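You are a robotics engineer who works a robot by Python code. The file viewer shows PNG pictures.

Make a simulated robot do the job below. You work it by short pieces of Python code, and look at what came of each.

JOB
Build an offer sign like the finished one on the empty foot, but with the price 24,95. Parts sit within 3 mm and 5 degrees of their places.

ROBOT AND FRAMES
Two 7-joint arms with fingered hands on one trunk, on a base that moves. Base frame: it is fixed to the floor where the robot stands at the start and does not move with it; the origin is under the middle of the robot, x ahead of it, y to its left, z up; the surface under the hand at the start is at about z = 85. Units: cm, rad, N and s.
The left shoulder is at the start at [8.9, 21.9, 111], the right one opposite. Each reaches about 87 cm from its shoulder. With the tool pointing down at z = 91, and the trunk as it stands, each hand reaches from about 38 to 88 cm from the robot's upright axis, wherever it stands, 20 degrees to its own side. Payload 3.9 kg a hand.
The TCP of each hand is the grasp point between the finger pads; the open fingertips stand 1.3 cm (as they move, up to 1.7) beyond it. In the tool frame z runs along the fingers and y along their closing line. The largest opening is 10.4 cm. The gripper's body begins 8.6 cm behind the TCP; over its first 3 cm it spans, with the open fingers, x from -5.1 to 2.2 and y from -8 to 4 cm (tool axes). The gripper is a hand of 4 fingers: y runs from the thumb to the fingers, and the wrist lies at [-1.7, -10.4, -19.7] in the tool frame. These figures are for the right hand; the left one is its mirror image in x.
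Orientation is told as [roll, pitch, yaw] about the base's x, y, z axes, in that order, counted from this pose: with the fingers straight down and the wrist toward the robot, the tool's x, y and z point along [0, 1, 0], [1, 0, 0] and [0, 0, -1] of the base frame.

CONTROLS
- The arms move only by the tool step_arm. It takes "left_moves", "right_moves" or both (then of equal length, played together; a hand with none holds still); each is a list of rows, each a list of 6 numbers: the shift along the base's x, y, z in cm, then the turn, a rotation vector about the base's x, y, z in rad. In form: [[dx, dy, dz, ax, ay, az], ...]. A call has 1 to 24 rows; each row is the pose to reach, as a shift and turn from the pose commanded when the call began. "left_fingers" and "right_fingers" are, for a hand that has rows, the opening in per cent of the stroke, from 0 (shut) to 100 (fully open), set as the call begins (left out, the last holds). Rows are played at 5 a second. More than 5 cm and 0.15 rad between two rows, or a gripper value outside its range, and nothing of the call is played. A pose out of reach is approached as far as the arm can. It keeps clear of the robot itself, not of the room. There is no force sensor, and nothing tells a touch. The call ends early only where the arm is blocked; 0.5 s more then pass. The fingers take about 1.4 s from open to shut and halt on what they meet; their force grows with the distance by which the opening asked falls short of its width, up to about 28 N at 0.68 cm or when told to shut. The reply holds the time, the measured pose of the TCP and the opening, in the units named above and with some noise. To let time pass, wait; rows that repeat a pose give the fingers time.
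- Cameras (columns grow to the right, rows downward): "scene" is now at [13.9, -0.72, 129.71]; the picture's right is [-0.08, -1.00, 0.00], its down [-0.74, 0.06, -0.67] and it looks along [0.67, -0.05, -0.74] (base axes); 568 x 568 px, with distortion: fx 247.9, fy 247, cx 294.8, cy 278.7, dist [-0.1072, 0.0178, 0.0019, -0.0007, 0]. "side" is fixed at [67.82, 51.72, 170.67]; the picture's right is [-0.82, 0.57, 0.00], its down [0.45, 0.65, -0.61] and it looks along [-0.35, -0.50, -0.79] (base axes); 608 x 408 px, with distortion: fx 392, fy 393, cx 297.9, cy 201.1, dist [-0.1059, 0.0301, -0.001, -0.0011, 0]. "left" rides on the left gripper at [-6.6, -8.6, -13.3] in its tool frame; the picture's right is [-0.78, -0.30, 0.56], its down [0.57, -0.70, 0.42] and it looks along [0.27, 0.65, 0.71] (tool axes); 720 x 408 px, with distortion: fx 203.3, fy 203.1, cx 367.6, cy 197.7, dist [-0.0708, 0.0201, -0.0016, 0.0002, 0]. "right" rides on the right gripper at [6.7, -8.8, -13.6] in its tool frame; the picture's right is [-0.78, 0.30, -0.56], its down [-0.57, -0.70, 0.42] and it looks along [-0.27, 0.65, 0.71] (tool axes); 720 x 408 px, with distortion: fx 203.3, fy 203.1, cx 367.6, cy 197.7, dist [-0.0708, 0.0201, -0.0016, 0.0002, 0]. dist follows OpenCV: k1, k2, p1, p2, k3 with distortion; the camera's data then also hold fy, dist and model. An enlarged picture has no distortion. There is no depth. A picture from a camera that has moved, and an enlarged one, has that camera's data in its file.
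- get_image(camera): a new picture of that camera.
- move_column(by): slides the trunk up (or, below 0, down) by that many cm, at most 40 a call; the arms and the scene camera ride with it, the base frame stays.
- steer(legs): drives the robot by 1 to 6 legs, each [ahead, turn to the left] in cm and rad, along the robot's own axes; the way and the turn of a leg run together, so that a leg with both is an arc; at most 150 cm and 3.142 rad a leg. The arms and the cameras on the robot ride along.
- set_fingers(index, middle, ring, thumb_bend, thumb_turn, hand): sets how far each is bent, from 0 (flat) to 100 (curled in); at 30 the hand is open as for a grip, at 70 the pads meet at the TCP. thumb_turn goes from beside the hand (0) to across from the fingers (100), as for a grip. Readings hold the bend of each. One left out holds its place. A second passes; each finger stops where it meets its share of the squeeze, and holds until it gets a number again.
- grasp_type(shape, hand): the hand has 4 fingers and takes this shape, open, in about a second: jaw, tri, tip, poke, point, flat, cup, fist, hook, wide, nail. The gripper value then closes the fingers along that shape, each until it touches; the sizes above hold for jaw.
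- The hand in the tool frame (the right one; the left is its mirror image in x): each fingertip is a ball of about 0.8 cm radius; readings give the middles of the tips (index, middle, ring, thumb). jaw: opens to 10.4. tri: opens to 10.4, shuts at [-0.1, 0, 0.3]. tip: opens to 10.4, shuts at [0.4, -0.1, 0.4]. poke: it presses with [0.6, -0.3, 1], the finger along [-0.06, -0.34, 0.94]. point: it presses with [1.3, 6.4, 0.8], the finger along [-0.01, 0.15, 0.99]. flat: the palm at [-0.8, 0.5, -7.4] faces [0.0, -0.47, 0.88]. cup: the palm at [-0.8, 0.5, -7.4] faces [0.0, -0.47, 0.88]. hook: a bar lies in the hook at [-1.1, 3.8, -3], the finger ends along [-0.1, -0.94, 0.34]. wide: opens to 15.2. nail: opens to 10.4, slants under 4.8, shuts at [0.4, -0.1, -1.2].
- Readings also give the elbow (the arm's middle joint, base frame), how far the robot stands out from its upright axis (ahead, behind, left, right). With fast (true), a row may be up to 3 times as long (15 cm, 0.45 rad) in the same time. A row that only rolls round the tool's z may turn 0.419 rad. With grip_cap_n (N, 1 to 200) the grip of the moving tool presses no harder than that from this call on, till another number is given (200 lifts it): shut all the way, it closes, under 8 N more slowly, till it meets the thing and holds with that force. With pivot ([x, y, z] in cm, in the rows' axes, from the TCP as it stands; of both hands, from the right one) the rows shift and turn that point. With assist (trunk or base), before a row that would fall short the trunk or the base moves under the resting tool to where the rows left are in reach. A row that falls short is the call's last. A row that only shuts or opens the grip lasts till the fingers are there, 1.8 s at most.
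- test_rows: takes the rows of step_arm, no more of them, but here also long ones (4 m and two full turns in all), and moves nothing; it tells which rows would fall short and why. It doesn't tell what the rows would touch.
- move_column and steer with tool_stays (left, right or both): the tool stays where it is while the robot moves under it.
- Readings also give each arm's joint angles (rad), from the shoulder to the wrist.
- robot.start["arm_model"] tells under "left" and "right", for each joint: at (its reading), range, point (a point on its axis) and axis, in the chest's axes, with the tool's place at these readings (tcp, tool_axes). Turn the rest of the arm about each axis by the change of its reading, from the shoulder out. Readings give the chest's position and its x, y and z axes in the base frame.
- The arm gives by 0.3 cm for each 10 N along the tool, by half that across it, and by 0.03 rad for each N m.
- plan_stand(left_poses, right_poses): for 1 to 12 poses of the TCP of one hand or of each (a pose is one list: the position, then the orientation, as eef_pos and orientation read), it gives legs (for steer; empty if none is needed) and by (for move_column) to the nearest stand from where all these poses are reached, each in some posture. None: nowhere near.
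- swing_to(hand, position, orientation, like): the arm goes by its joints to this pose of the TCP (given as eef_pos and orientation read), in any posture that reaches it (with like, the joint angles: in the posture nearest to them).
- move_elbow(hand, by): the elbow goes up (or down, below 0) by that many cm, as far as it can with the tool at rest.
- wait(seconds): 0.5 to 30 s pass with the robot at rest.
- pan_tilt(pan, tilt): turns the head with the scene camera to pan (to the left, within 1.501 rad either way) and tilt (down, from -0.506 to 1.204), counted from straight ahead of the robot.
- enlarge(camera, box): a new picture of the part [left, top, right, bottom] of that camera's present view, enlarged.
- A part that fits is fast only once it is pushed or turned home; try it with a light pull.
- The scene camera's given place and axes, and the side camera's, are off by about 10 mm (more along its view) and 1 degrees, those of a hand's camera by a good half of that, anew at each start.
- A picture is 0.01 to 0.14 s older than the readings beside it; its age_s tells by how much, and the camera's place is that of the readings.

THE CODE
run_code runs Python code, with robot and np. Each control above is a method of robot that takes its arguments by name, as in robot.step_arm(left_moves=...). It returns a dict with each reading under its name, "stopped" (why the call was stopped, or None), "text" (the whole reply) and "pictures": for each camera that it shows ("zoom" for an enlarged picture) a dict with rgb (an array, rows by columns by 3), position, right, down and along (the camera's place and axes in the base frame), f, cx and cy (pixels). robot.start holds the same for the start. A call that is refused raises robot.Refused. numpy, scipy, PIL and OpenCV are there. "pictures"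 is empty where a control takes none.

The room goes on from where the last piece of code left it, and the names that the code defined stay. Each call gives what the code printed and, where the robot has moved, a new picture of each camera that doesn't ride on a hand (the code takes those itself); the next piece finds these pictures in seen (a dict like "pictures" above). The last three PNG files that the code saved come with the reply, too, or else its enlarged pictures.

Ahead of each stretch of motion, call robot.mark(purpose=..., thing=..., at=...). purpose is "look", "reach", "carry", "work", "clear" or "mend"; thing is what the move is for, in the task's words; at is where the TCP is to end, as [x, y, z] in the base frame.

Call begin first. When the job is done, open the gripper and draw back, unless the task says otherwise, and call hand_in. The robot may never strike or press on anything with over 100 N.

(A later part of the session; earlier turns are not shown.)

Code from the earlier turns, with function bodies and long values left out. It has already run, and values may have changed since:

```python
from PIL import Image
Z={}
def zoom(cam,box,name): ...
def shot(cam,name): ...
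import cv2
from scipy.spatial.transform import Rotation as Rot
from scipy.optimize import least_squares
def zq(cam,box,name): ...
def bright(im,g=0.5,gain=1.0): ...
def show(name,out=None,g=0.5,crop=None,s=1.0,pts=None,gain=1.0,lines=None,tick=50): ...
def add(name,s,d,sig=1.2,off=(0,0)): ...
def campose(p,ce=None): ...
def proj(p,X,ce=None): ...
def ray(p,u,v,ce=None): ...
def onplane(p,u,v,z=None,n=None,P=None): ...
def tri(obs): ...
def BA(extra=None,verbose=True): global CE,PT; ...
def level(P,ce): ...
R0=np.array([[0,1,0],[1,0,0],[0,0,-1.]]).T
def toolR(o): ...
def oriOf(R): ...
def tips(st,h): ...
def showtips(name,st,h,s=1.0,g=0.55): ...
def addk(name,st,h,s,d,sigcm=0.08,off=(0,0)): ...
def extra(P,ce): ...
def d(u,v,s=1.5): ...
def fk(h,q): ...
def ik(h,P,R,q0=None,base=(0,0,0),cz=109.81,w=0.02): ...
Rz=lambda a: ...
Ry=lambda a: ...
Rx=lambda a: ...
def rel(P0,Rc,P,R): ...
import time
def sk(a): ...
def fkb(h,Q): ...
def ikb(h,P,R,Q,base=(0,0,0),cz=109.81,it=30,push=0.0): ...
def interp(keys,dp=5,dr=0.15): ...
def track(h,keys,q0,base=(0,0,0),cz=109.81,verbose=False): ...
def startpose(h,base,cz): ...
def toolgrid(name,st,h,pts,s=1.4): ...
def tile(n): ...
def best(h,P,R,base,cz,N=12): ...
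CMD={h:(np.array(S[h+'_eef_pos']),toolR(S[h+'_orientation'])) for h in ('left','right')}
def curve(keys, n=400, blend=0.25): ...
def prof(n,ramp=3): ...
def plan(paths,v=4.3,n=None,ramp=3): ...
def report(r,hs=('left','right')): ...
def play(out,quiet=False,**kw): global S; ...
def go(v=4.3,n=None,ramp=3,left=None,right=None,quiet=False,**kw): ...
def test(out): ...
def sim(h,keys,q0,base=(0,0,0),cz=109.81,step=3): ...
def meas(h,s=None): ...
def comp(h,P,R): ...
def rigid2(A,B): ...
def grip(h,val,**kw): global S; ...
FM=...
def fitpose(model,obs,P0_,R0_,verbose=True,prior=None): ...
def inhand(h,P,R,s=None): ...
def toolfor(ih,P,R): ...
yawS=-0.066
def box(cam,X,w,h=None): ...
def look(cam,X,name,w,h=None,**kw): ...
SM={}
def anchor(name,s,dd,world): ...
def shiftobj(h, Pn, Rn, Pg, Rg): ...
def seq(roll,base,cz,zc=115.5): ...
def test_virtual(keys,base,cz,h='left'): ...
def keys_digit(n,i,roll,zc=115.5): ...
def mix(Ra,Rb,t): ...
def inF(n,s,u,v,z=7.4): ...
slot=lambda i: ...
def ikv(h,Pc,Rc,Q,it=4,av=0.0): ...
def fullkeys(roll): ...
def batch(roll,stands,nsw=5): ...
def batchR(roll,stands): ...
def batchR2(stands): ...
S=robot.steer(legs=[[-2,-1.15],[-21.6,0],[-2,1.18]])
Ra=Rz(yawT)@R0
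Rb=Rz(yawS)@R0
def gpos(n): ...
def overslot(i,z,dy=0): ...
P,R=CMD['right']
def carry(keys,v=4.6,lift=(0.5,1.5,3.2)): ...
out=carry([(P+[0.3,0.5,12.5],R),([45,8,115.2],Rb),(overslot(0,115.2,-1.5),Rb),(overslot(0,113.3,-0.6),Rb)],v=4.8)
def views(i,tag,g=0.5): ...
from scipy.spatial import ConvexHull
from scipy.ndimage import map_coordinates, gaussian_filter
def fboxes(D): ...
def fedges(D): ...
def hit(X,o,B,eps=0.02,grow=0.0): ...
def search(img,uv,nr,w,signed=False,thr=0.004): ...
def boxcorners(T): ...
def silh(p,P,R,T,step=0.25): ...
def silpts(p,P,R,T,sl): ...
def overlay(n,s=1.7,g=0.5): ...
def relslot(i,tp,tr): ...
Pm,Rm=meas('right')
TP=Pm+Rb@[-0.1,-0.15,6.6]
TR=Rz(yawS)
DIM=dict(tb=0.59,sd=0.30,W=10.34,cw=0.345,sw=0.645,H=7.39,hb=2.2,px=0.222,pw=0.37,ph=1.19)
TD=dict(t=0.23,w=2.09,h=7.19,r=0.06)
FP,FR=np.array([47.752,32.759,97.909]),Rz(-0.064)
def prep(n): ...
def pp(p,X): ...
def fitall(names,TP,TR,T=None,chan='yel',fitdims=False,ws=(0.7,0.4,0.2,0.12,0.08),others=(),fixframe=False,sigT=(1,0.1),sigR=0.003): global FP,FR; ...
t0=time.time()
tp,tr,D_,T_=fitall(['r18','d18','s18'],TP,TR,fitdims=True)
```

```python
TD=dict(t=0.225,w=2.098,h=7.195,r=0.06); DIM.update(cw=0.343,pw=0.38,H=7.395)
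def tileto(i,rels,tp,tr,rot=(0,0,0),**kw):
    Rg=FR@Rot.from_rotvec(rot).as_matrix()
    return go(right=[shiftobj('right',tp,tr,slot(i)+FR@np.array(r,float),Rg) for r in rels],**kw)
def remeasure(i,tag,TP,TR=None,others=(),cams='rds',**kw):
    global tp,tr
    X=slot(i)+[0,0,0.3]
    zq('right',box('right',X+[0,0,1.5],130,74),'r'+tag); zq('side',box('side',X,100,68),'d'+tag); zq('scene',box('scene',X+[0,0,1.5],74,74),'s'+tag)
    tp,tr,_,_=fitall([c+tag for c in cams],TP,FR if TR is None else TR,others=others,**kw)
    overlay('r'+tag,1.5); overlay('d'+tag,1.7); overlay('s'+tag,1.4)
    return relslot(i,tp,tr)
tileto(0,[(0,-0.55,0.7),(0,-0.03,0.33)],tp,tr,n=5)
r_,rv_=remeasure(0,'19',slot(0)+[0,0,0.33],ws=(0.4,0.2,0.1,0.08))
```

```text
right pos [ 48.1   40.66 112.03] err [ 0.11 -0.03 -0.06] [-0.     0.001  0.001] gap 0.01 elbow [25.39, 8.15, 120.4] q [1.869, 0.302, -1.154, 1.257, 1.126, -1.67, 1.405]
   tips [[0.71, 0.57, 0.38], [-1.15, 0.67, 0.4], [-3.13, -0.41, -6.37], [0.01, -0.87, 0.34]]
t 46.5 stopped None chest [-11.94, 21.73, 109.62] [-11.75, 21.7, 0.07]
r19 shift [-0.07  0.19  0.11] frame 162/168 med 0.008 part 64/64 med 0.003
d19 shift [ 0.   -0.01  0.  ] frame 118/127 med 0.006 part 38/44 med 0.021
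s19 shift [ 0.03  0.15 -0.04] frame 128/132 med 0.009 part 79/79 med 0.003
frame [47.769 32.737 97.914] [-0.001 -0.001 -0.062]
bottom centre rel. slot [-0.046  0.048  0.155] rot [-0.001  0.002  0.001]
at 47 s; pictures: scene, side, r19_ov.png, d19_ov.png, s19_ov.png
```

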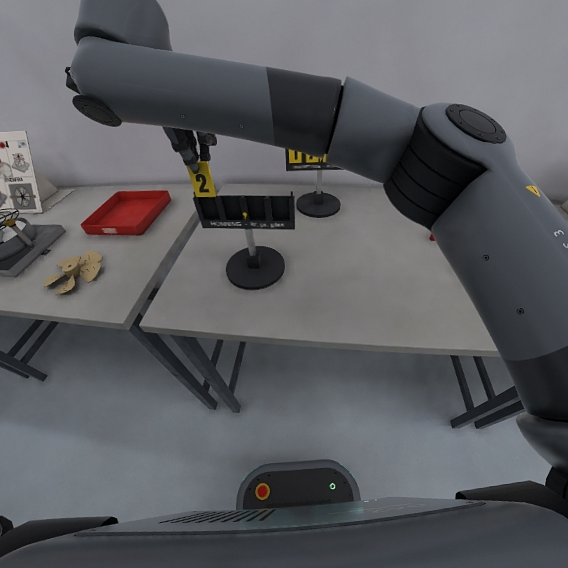

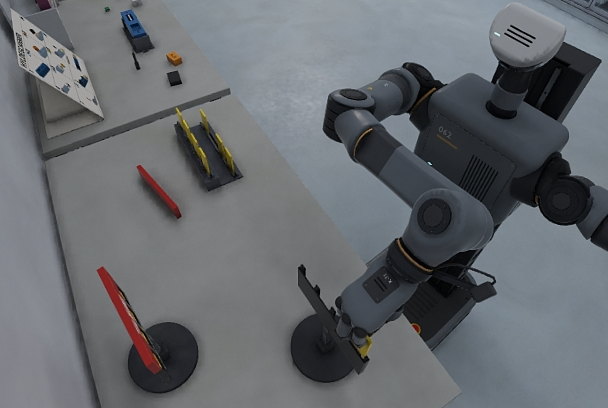

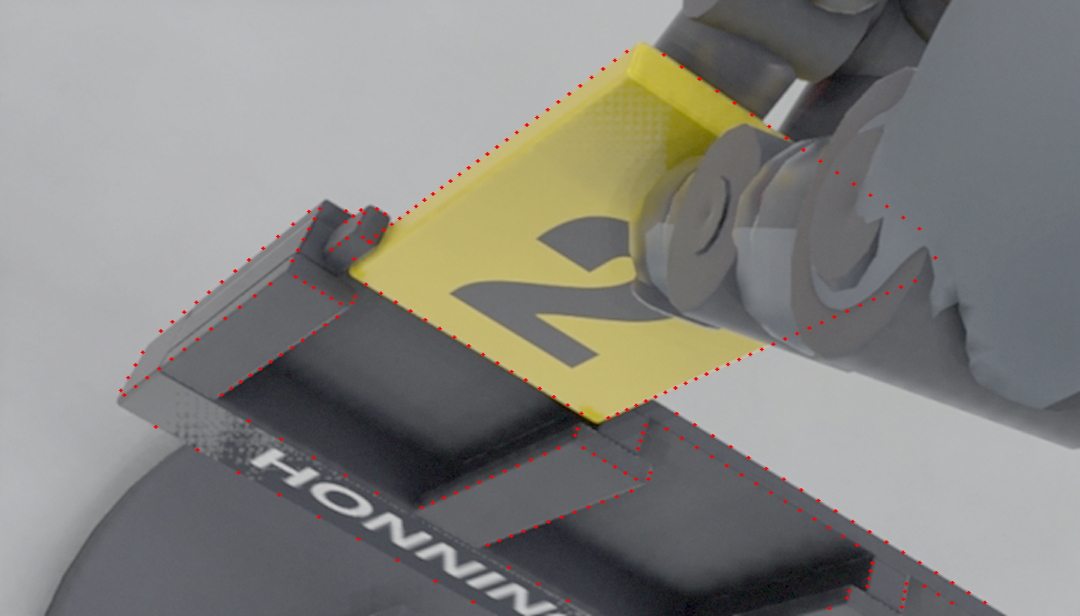

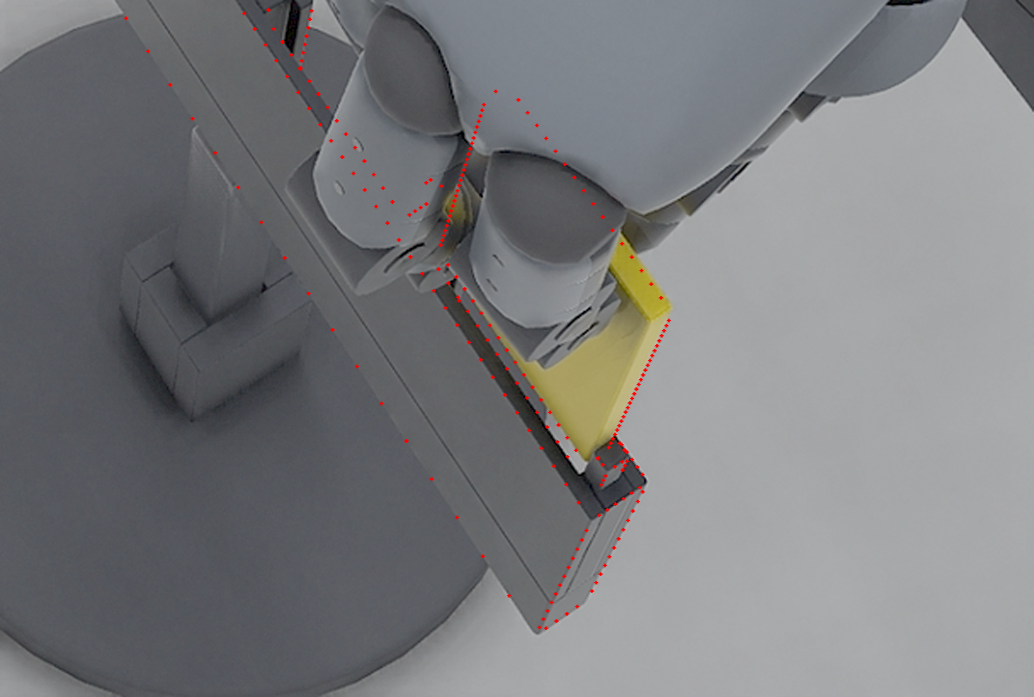

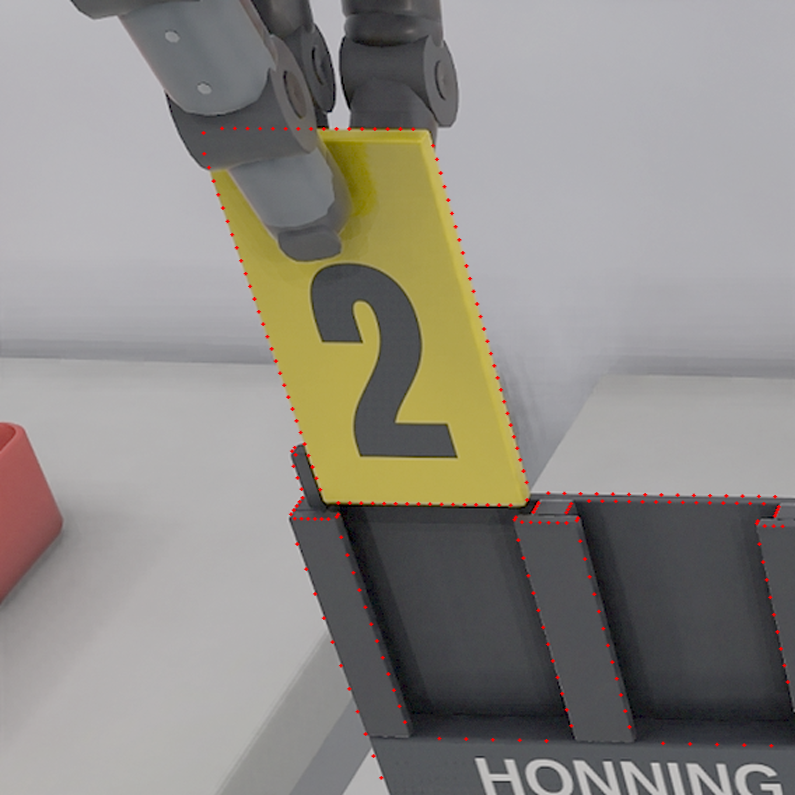

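```python
def down(dxy,zs):
    P,R=CMD['right']; return play({'right':[(P+FR@[dxy[0],dxy[1],0]+[0,0,-z],R) for z in zs]})
down((0.04,-0.04),(0.08,0.3,0.65,1.1))
r_,rv_=remeasure(0,'20',slot(0)+[0,0,-0.9],ws=(0.6,0.3,0.12,0.08))
```

```text
right pos [ 48.13  40.51 110.79] err [ 0.11 -0.14 -0.2 ] [0.002 0.001 0.001] gap 0.01 elbow [25.62, 7.72, 119.71] q [1.847, 0.305, -1.162, 1.279, 1.112, -1.663, 1.422]
   tips [[0.71, 0.57, 0.38], [-1.15, 0.67, 0.4], [-3.13, -0.41, -6.37], [0.01, -0.87, 0.34]]
t 47.8 stopped None chest [-11.94, 21.73, 109.62] [-11.75, 21.7, 0.07]
r20 shift [-0.12  0.11  0.11] frame 147/154 med 0.008 part 55/55 med 0.004
d20 shift [ 0. -0.  0.] frame 111/121 med 0.008 part 21/26 med 0.007
s20 shift [ 0.05  0.16 -0.06] frame 131/133 med 0.009 part 69/69 med 0.003
frame [47.772 32.739 97.917] [-0.002 -0.001 -0.061]
bottom centre rel. slot [-0.023  0.051 -1.024] rot [-0.     0.001  0.001]
at 48 s; pictures: scene, side, r20_ov.png, d20_ov.png, s20_ov.png
```

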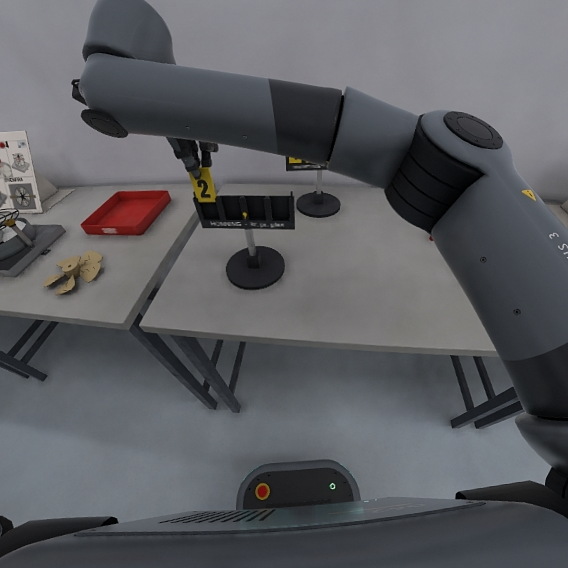

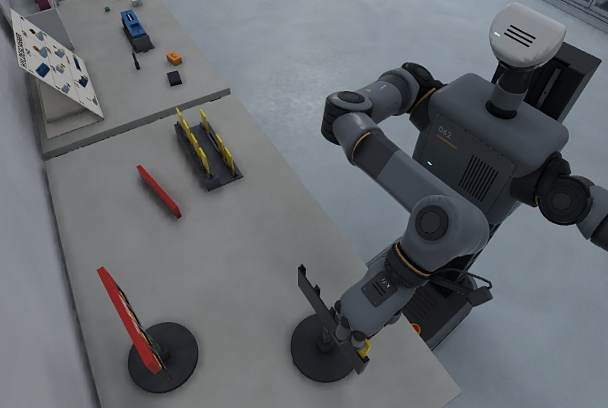

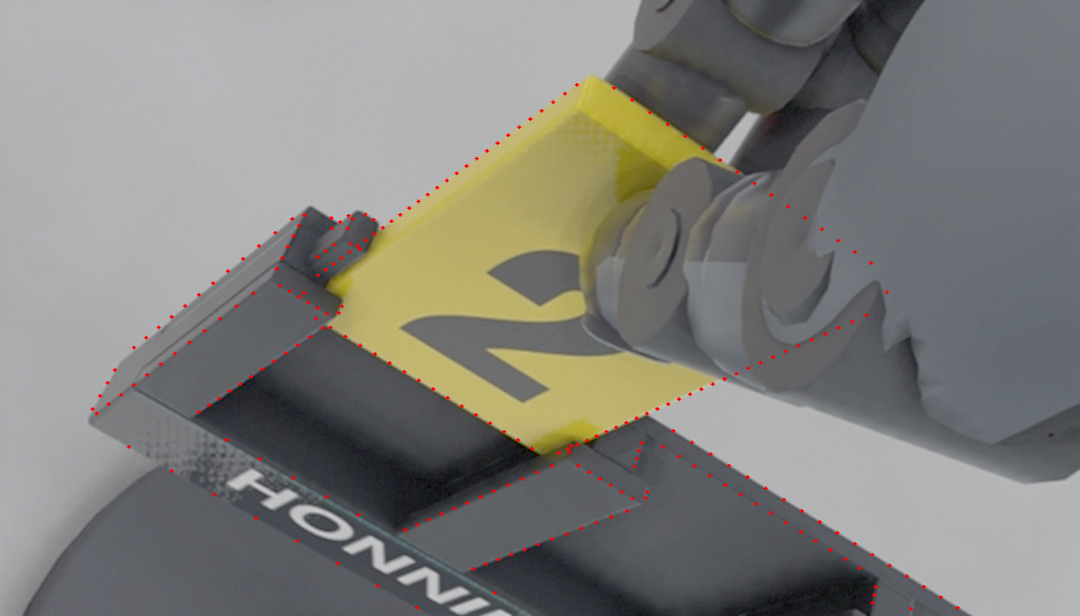

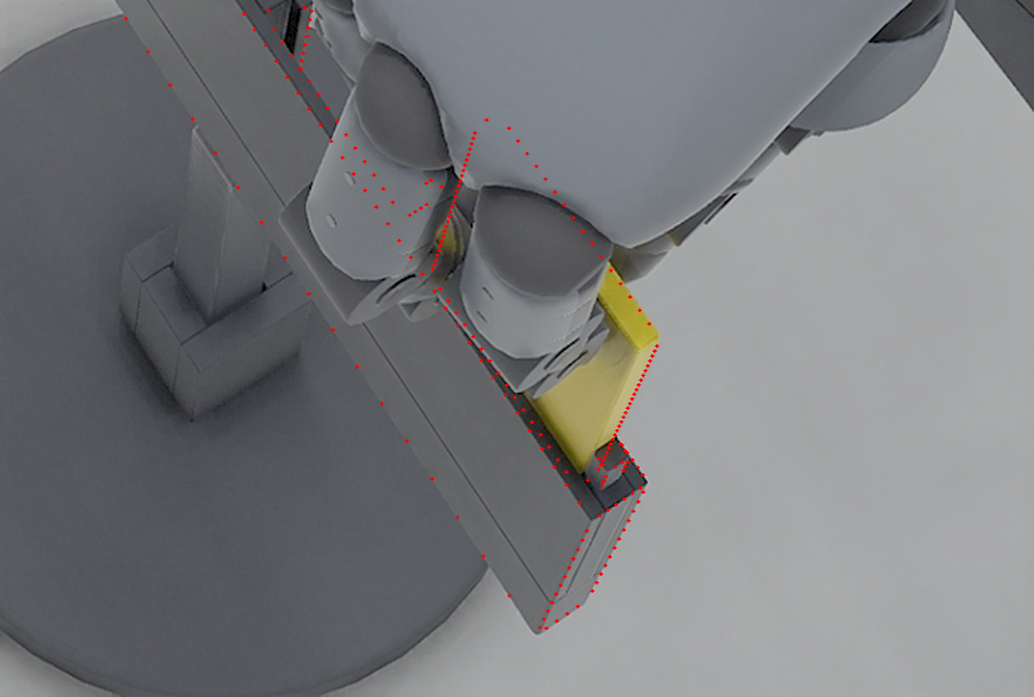

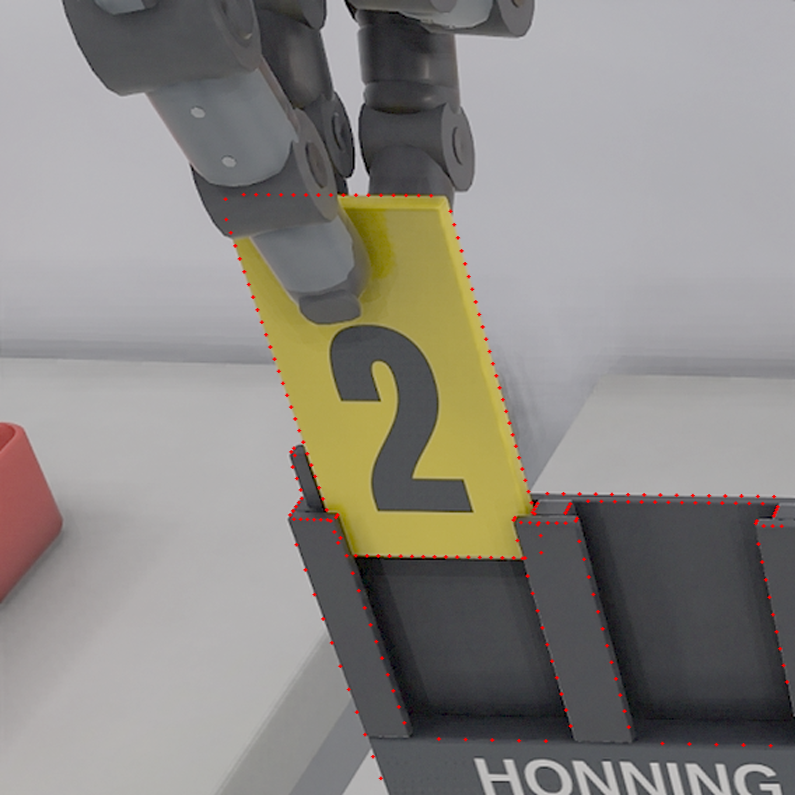

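```python
def seat(r_,extra=0.03):
    L=5.195+r_[2]+extra; return down((-r_[0],-r_[1]*0.8),L*np.array([0.12,0.35,0.6,0.82,0.95,1.0]))
seat(r_)
r_,rv_=remeasure(0,'21',slot(0)+[0,0,-5.15],ws=(0.4,0.2,0.1,0.08))
```

```text
right pos [ 48.24  40.6  106.7 ] err [ 0.2  -0.01 -0.09] [0.002 0.001 0.001] gap 0.01 elbow [26.31, 7.04, 117.9] q [1.772, 0.314, -1.194, 1.351, 1.061, -1.637, 1.475]
   tips [[0.71, 0.57, 0.38], [-1.15, 0.67, 0.4], [-3.13, -0.41, -6.37], [0.01, -0.87, 0.34]]
t 49.2 stopped None chest [-11.94, 21.72, 109.62] [-11.75, 21.7, 0.07]
r21 shift [-0.15  0.3   0.03] frame 105/120 med 0.013 part 25/26 med 0.004
d21 shift [ 0.   -0.01  0.  ] frame 81/97 med 0.013 part 9/9 med 0.008
s21 shift [ 0.07  0.13 -0.06] frame 110/117 med 0.010 part 35/35 med 0.005
frame [47.758 32.759 97.918] [-0.001 -0.001 -0.063]
bottom centre rel. slot [-0.003  0.077 -5.074] rot [0.012 0.001 0.003]
at 49 s; pictures: scene, side, r21_ov.png, d21_ov.png, s21_ov.png
```

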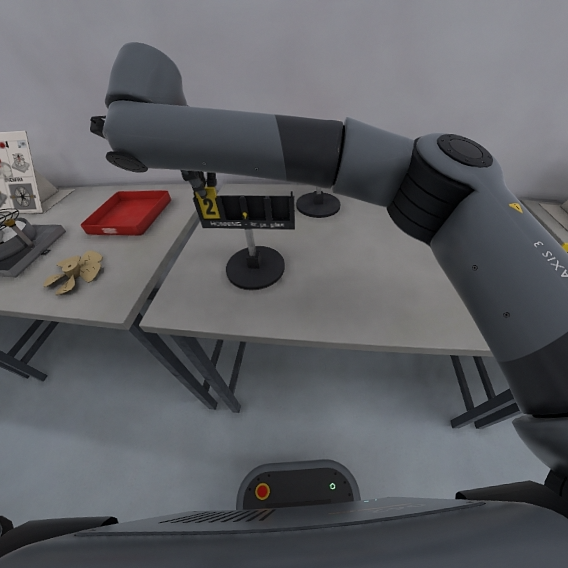

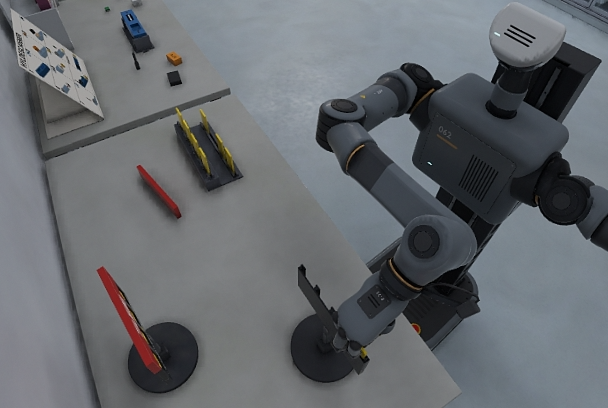

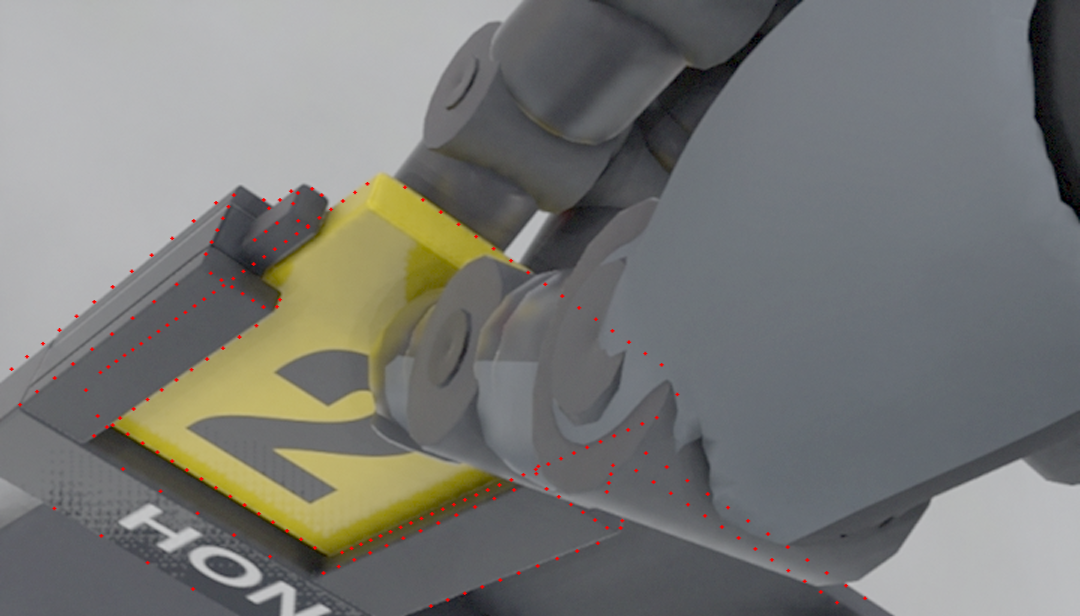

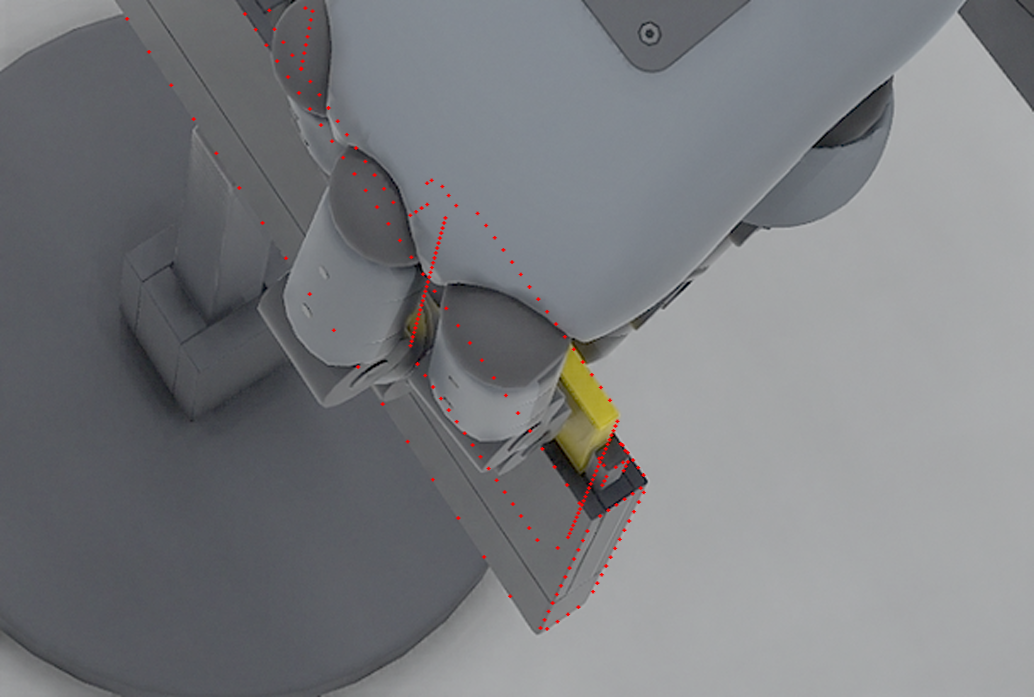

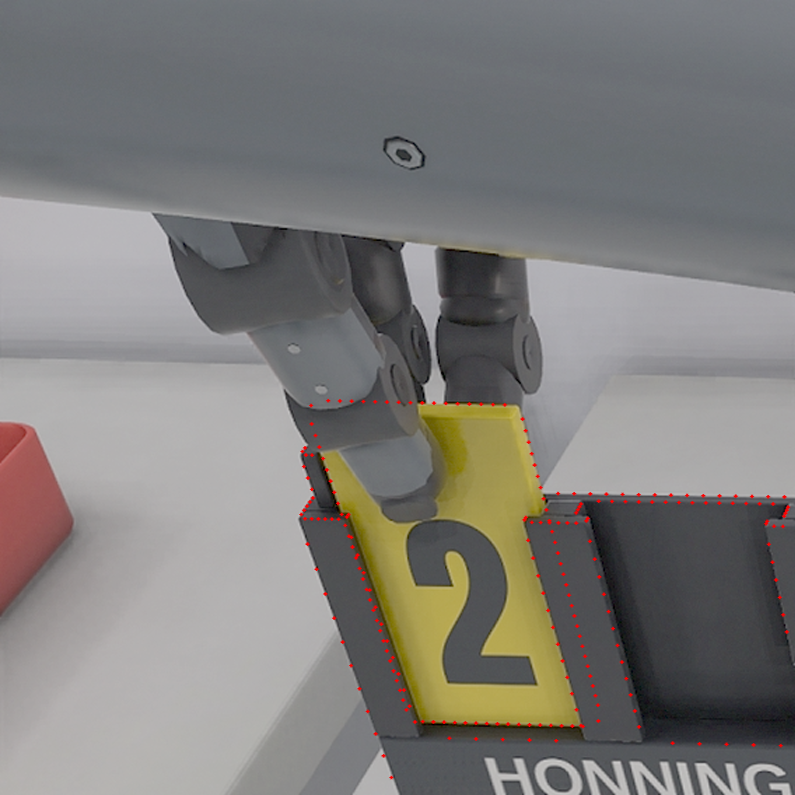

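```python
def fetch(n,doit=True):
    P,R=CMD['right']; Gp=gpos(n)+[0,0,0.1]
    out=carry([(P+[0,0,6.5],Rb),([45,8,113],Rb),(Gp+[0,1.5,9],Ra),(Gp,Ra)],v=4.8,lift=(0.8,2.4))
    print([np.round(p,1).tolist() for p,_ in out['right']]); test(out); return out,Gp
def release(thing):
    robot.mark(purpose='clear',thing=thing,at=[float(x) for x in CMD['right'][0]+[0,0,3]]); grip('right',24)
def pickviews(tag,Gp):
    zq('right',box('right',Gp-[0,0,2],170,100),'r'+tag); showtips('r'+tag,S,'right',s=1.2)
    zq('side',box('side',Gp-[0,0,1],70,48),'d'+tag); showtips('d'+tag,S,'right',s=1.3)
    look('scene',FP+[0,0,5],'s'+tag,120,120,g=0.6,s=1.3)
release('digit 2 in its slot')
out,Gp=fetch(4)
```

```text
right pos [ 48.23  40.62 106.71] err [ 0.19  0.01 -0.08] [0.002 0.001 0.001] gap 2.23 elbow [26.31, 7.04, 117.9] q [1.773, 0.314, -1.194, 1.349, 1.061, -1.637, 1.475]
   tips [[0.83, 1.97, 0.41], [-1.13, 1.97, 0.41], [-3.0, -0.71, -5.42], [-0.03, -2.03, 0.3]]
t 50.8 stopped None chest [-11.95, 21.73, 109.62] [-11.75, 21.7, 0.07]
[[48.0, 40.6, 107.6], [48.0, 40.6, 109.2], [48.0, 40.5, 112.1], [47.7, 36.9, 113.3], [47.3, 32.3, 113.2], [46.8, 27.7, 113.2], [46.4, 23.2, 113.1], [46.0, 18.6, 113.1], [45.6, 14.0, 113.0], [45.3, 9.5, 112.7], [45.1, 4.9, 112.3], [44.9, 0.4, 111.8], [44.9, -4.2, 111.1], [44.8, -8.7, 110.3], [44.8, -13.2, 109.6], [44.7, -17.7, 108.9], [44.7, -22.3, 108.2], [44.6, -26.8, 107.4], [44.6, -31.3, 106.7], [44.5, -35.8, 106.0], [44.5, -40.3, 104.9], [44.5, -43.0, 101.5], [44.5, -43.6, 98.4], [44.5, -43.9, 96.5], [44.5, -44.0, 95.9]]
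25 rows; every row is in reach
right fingertips at the last pose, as now bent (base frame): [[46.6, -43.4, 95.5], [46.4, -45.4, 95.5], [43.5, -47.0, 101.3], [42.4, -43.9, 95.6]]
at 51 s; pictures: scene, side
```

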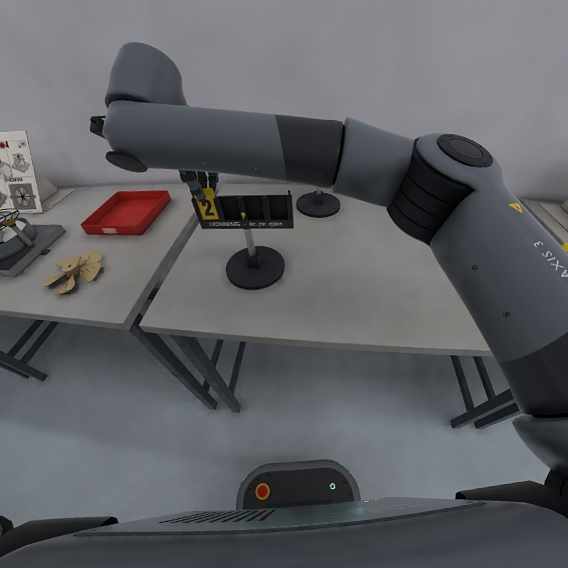

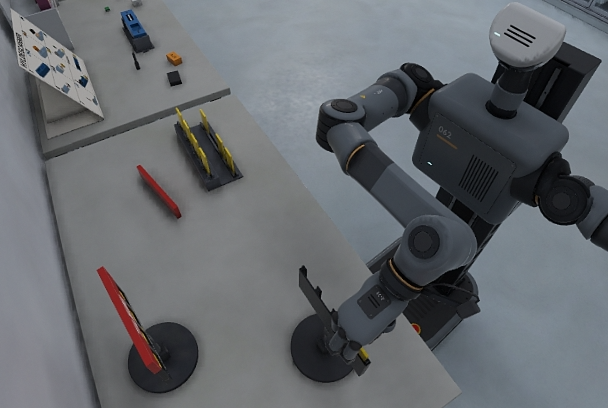

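```python
zq('scene',box('scene',FP+[0,0,0],130,130),'s22'); show('s22',g=0.5,s=1.7,pts=proj('s22',np.array([FP+FR@np.array(v) for v in FM.values()]+list(SM.values()))))
zq('side',box('side',FP+[0,0,0],140,140),'d22'); show('d22',g=0.5,s=2.2,pts=proj('d22',np.array([FP+FR@np.array(v) for v in FM.values()]+list(SM.values()))))
zq('right',box('right',slot(0),200,114),'r22'); show('r22',g=0.5,s=1.5)
```

```text
at 51 s; pictures: s22.png, d22.png, r22.png
```

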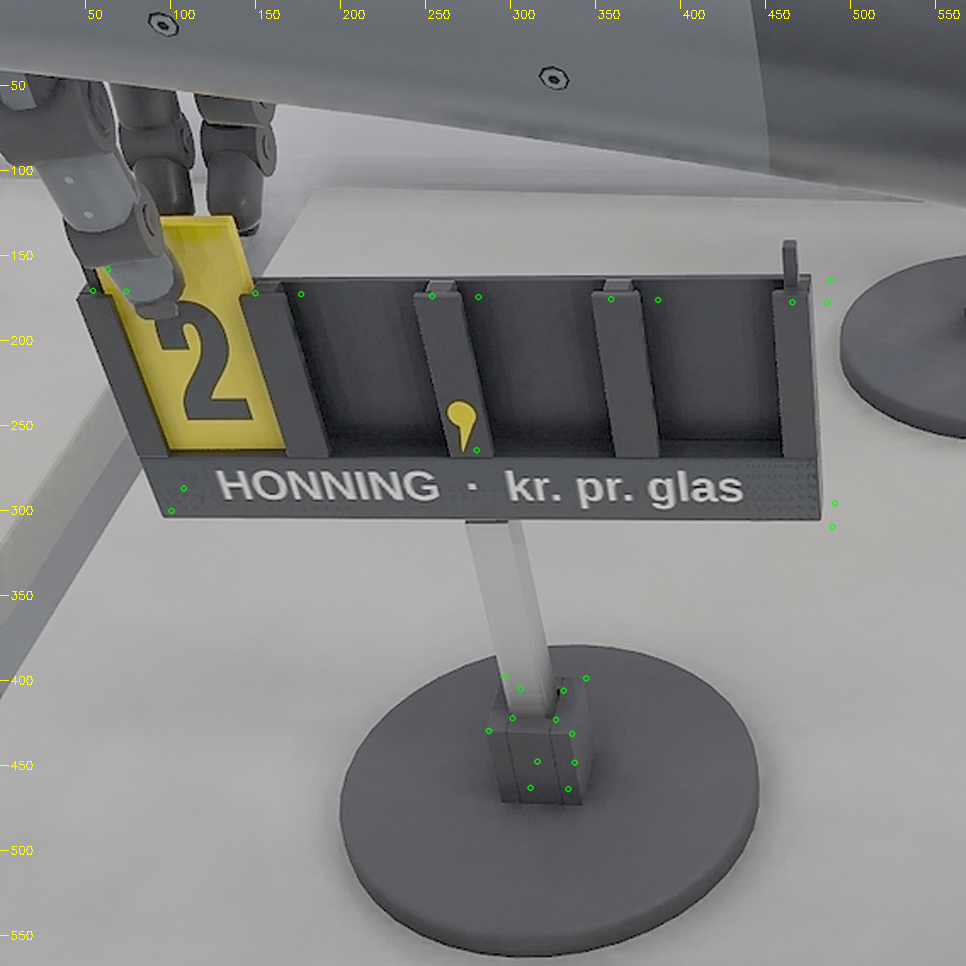

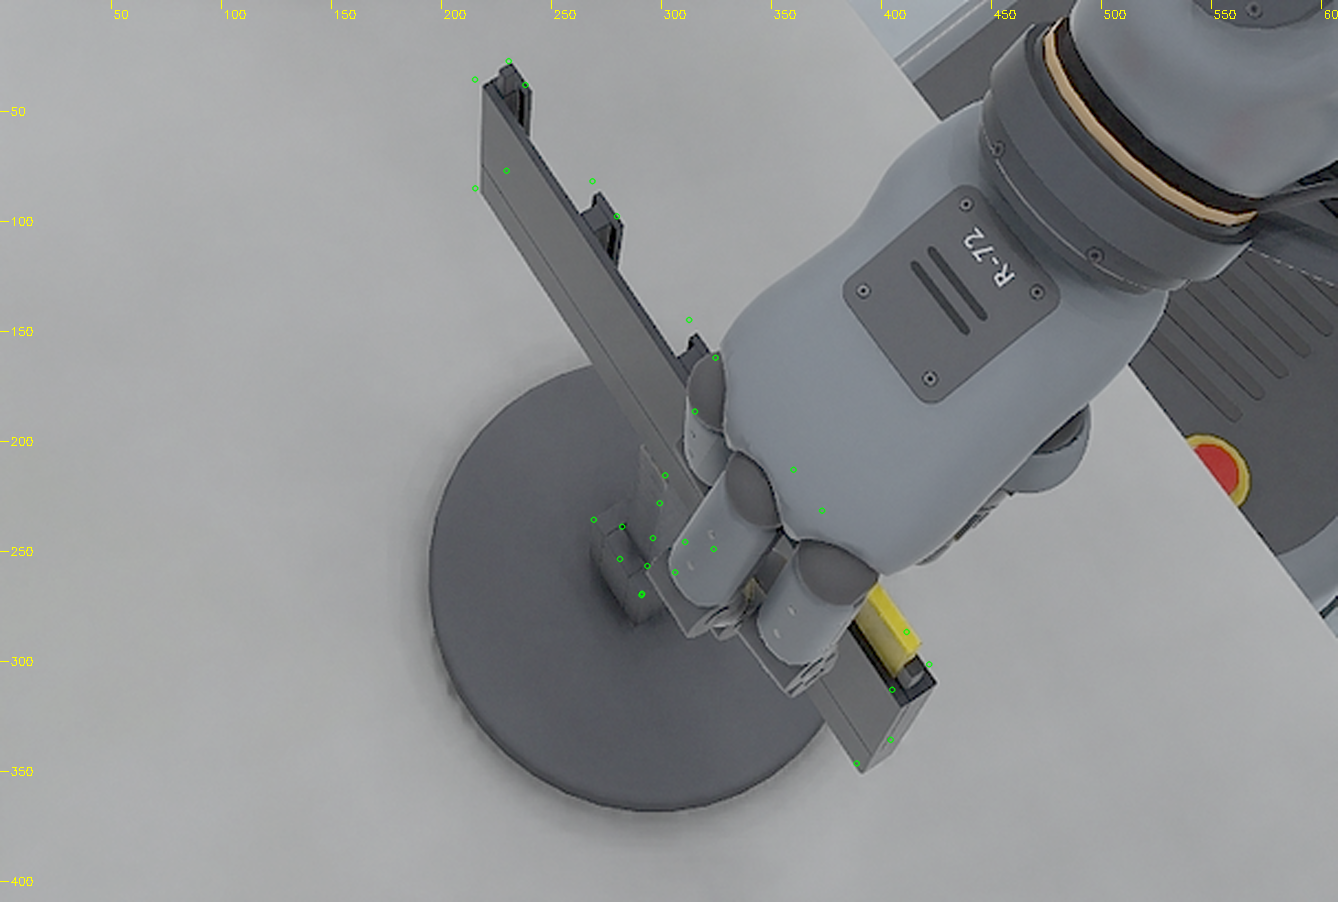

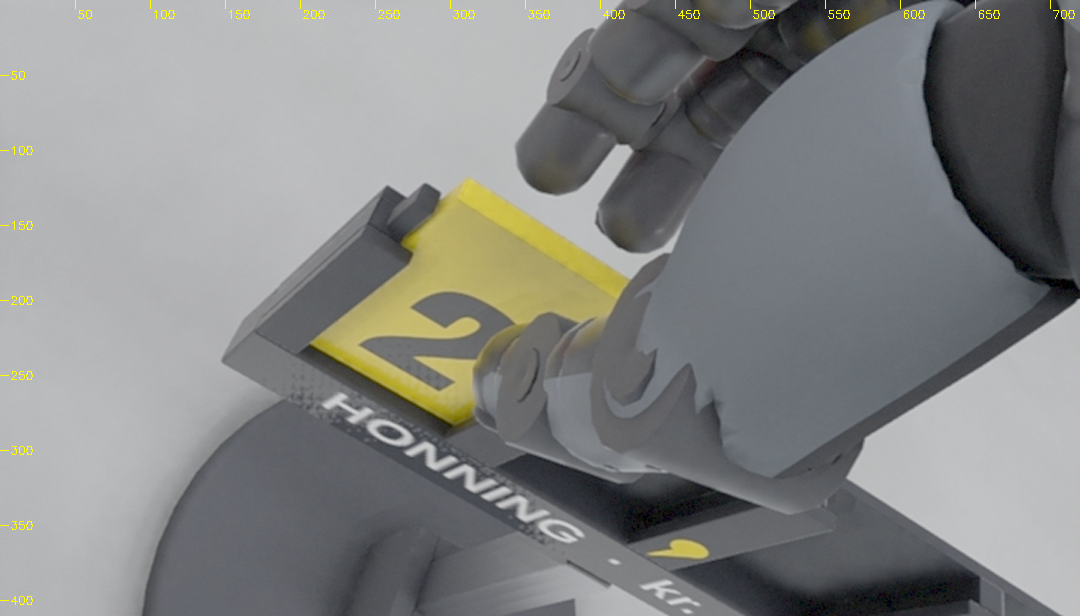

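```python
FR=Rz(-0.064)@Rx(-0.025); FP=np.array([47.76,32.76,97.92])+Rz(-0.064)@[0,0.27,0]
seated=lambda i:(slot(i)-FR[:,2]*5.195,FR.copy(),TD)
tp,tr,_,_=fitall(['s22','d22','r22'],*seated(0)[:2],ws=(0.3,0.2,0.1,0.08),sigR=0.02); relslot(0,tp,tr); print(Rot.from_matrix(Rz(0.064)@FR).as_rotvec())
robot.mark(purpose='reach',thing='digit 4 in the rack',at=[float(x) for x in Gp])
P,R=CMD['right']
out=carry([(P+[0,0,6.0],Rb),([45,8,112.5],Rb),(Gp+[0,1.5,8],Ra),(Gp,Ra)],v=4.95,lift=(0.9,2.8)); print(len(out['right']))
play(out); print(Gp); pickviews('23',Gp)
```

```text
s22 shift [-0.02  0.12 -0.03] frame 266/361 med 0.015 part 33/33 med 0.010
d22 shift [ 0.   -0.01  0.  ] frame 193/260 med 0.014 part 11/11 med 0.010
r22 shift [-0.17  0.32  0.06] frame 172/200 med 0.013 part 30/30 med 0.005
frame [47.779 33.011 97.923] [-0.025  0.002 -0.064]
bottom centre rel. slot [-0.019  0.047 -5.161] rot [ 0.003 -0.001  0.011]
[-0.025  0.001  0.   ]
24
right pos [ 44.41 -44.02  95.69] err [-0.05  0.02 -0.24] [-0.002  0.002  0.005] gap 2.25 elbow [3.22, -27.34, 117.77] q [0.784, 1.841, -0.949, 1.258, 2.026, -0.866, -0.23]
   tips [[0.83, 1.97, 0.41], [-1.13, 1.97, 0.41], [-3.0, -0.71, -5.42], [0.03, -2.29, 0.29]]
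t 56.0 stopped None chest [-11.85, 21.67, 109.81] [-11.75, 21.7, 0.07]
[ 44.461 -44.044  95.927]
at 56 s; pictures: scene, side, r23.png, d23.png, s23.png
```

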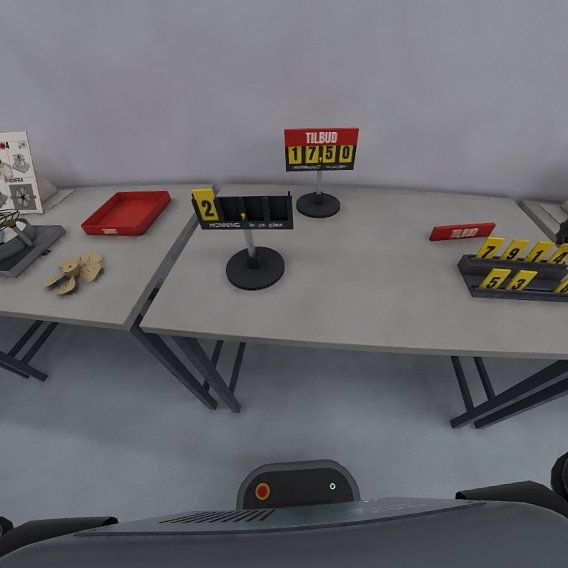

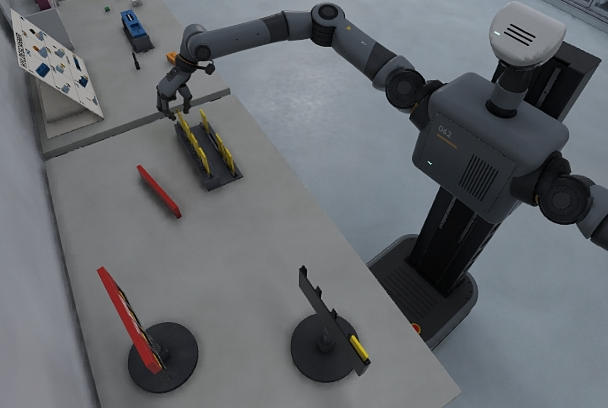

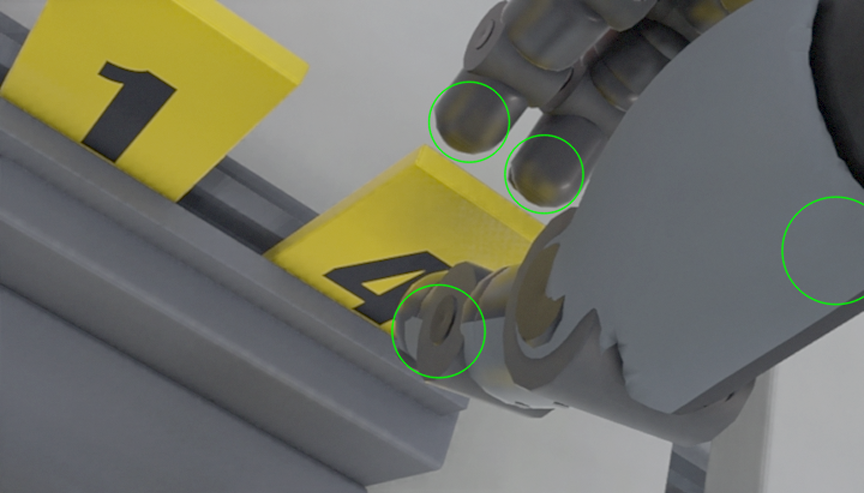

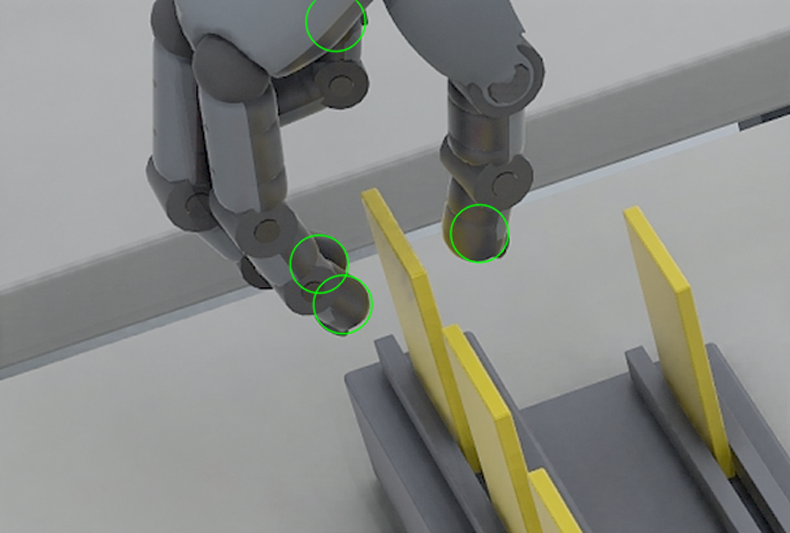

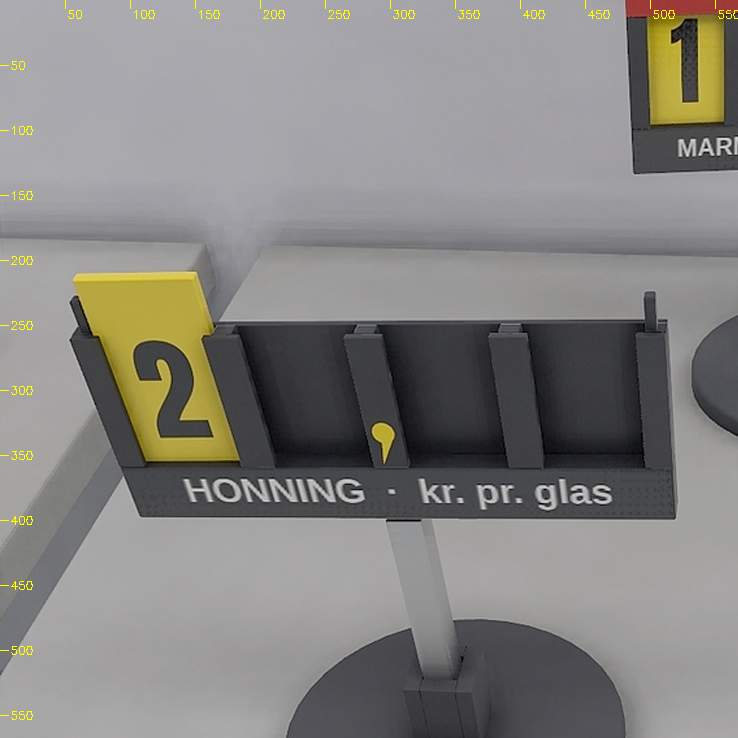

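```python
grip('right',0)
Rt19=Rz(-0.062+0.009)@Ry(-0.04)@R0
IHT=(Rt19.T@(np.array([48.235,40.225,105.307])+[-0.046,0.048,0.155]-np.array([47.99,40.69,112.09])),Rt19.T@Rz(-0.062))
print(IHT)
def bring(i,name,dz=0.9,dy=0.0,zc=115.4):
    P,R=CMD['right']; Pt,Rt=toolfor(IHT,slot(i)+FR@[0,dy,dz],FR)
    robot.mark(purpose='carry',thing=name,at=[float(x) for x in Pt-[0,0,5.2+dz]])
    out=carry([(P+[0.0,0.5,11.0],R),([45,8,zc],Rt),([Pt[0],Pt[1]-0.8,zc],Rt),(Pt,Rt)],v=4.85)
    print([np.round(p,1).tolist() for p,_ in out['right']]); test(out); return out
out=bring(1,'digit 4 to the second slot')
zq('right',box('right',Gp-[0,0,2],170,100),'r24'); show('r24',g=0.6,s=1.2)
```

```text
right pos [ 44.41 -44.01  95.74] err [-0.05  0.03 -0.19] [-0.002  0.002  0.004] gap 0.02 elbow [3.22, -27.34, 117.77] q [0.784, 1.841, -0.949, 1.26, 2.025, -0.864, -0.229]
   tips [[0.72, 0.57, 0.49], [-1.03, 0.78, 0.42], [-2.98, -0.66, -5.71], [-0.01, -1.07, 0.26]]
t 57.3 stopped None chest [-11.85, 21.68, 109.81] [-11.75, 21.7, 0.07]
(array([-0.406, -0.044,  6.632]), array([[-0.009,  1.   ,  0.   ],
       [ 0.999,  0.009,  0.04 ],
       [ 0.04 ,  0.   , -0.999]]))
[[44.5, -44.0, 96.4], [44.5, -44.0, 97.4], [44.5, -44.0, 99.1], [44.5, -43.9, 102.1], [44.5, -42.6, 106.1], [44.5, -38.3, 107.8], [44.6, -33.6, 108.6], [44.6, -28.9, 109.3], [44.7, -24.3, 110.1], [44.7, -19.6, 110.9], [44.8, -14.9, 111.6], [44.8, -10.2, 112.4], [44.9, -5.6, 113.2], [44.9, -0.9, 113.9], [45.0, 3.8, 114.6], [45.3, 8.5, 115.0], [45.6, 13.2, 115.3], [46.0, 17.9, 115.4], [46.5, 22.7, 115.4], [47.0, 27.4, 115.4], [47.4, 32.0, 115.4], [47.7, 35.2, 115.1], [47.8, 36.1, 113.4], [47.8, 36.3, 112.8]]
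24 rows; every row is in reach
right fingertips at the last pose, as now bent (base frame): [[48.5, 36.9, 112.3], [48.5, 35.1, 112.4], [46.7, 33.4, 118.5], [46.8, 36.3, 112.4]]
at 57 s; pictures: scene, side, r24.png
```

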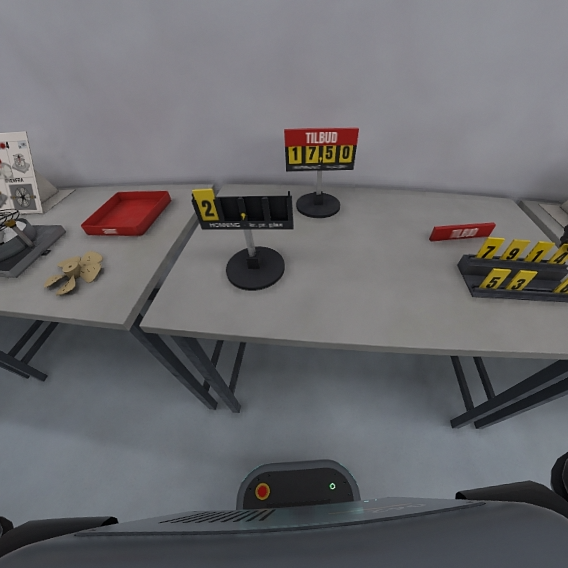

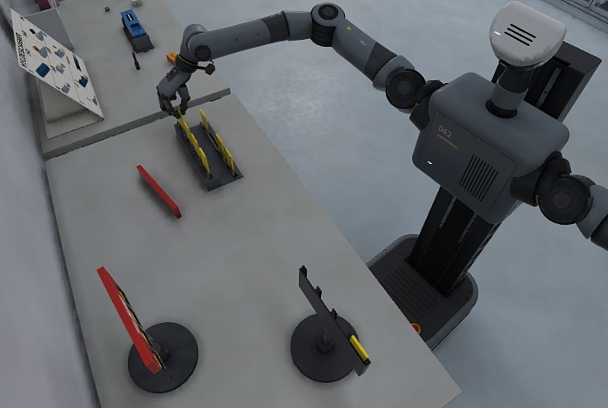

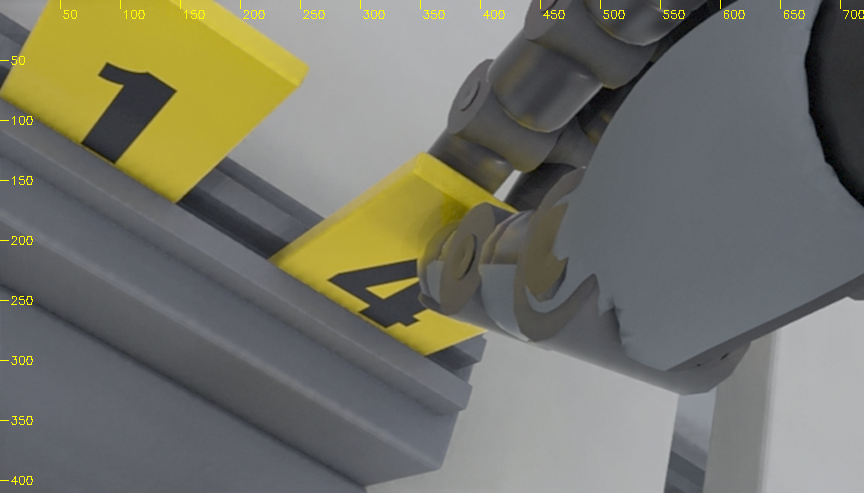

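```python
play(out)
def est():
    Pc,Rc=CMD['right']; return Pc+Rc@IHT[0],Rc@IHT[1]
r_,rv_=remeasure(1,'25',*est(),others=[seated(0)],sigR=0.01)
```

```text
right pos [ 47.88  36.15 112.53] err [ 0.1  -0.14 -0.25] [ 0.001  0.001 -0.   ] gap 0.02 elbow [26.19, 4.08, 120.18] q [1.803, 0.426, -1.107, 1.421, 1.11, -1.737, 1.393]
   tips [[0.67, 0.57, 0.43], [-1.09, 0.58, 0.4], [-2.96, -0.43, -6.38], [-0.01, -1.07, 0.26]]
t 62.4 stopped None chest [-11.84, 21.71, 109.83] [-11.75, 21.7, 0.07]
r25 shift [-0.17  0.24  0.06] frame 156/159 med 0.008 part 69/69 med 0.004
d25 shift [ 0.   -0.01  0.  ] frame 96/107 med 0.007 part 45/51 med 0.003
s25 shift [ 0.05  0.14 -0.06] frame 175/193 med 0.012 part 80/80 med 0.004
frame [47.773 33.012 97.925] [-0.024  0.001 -0.062]
bottom centre rel. slot [-0.249 -0.002  0.782] rot [-0.     0.022  0.025]
at 62 s; pictures: scene, side, r25_ov.png, d25_ov.png, s25_ov.png
```

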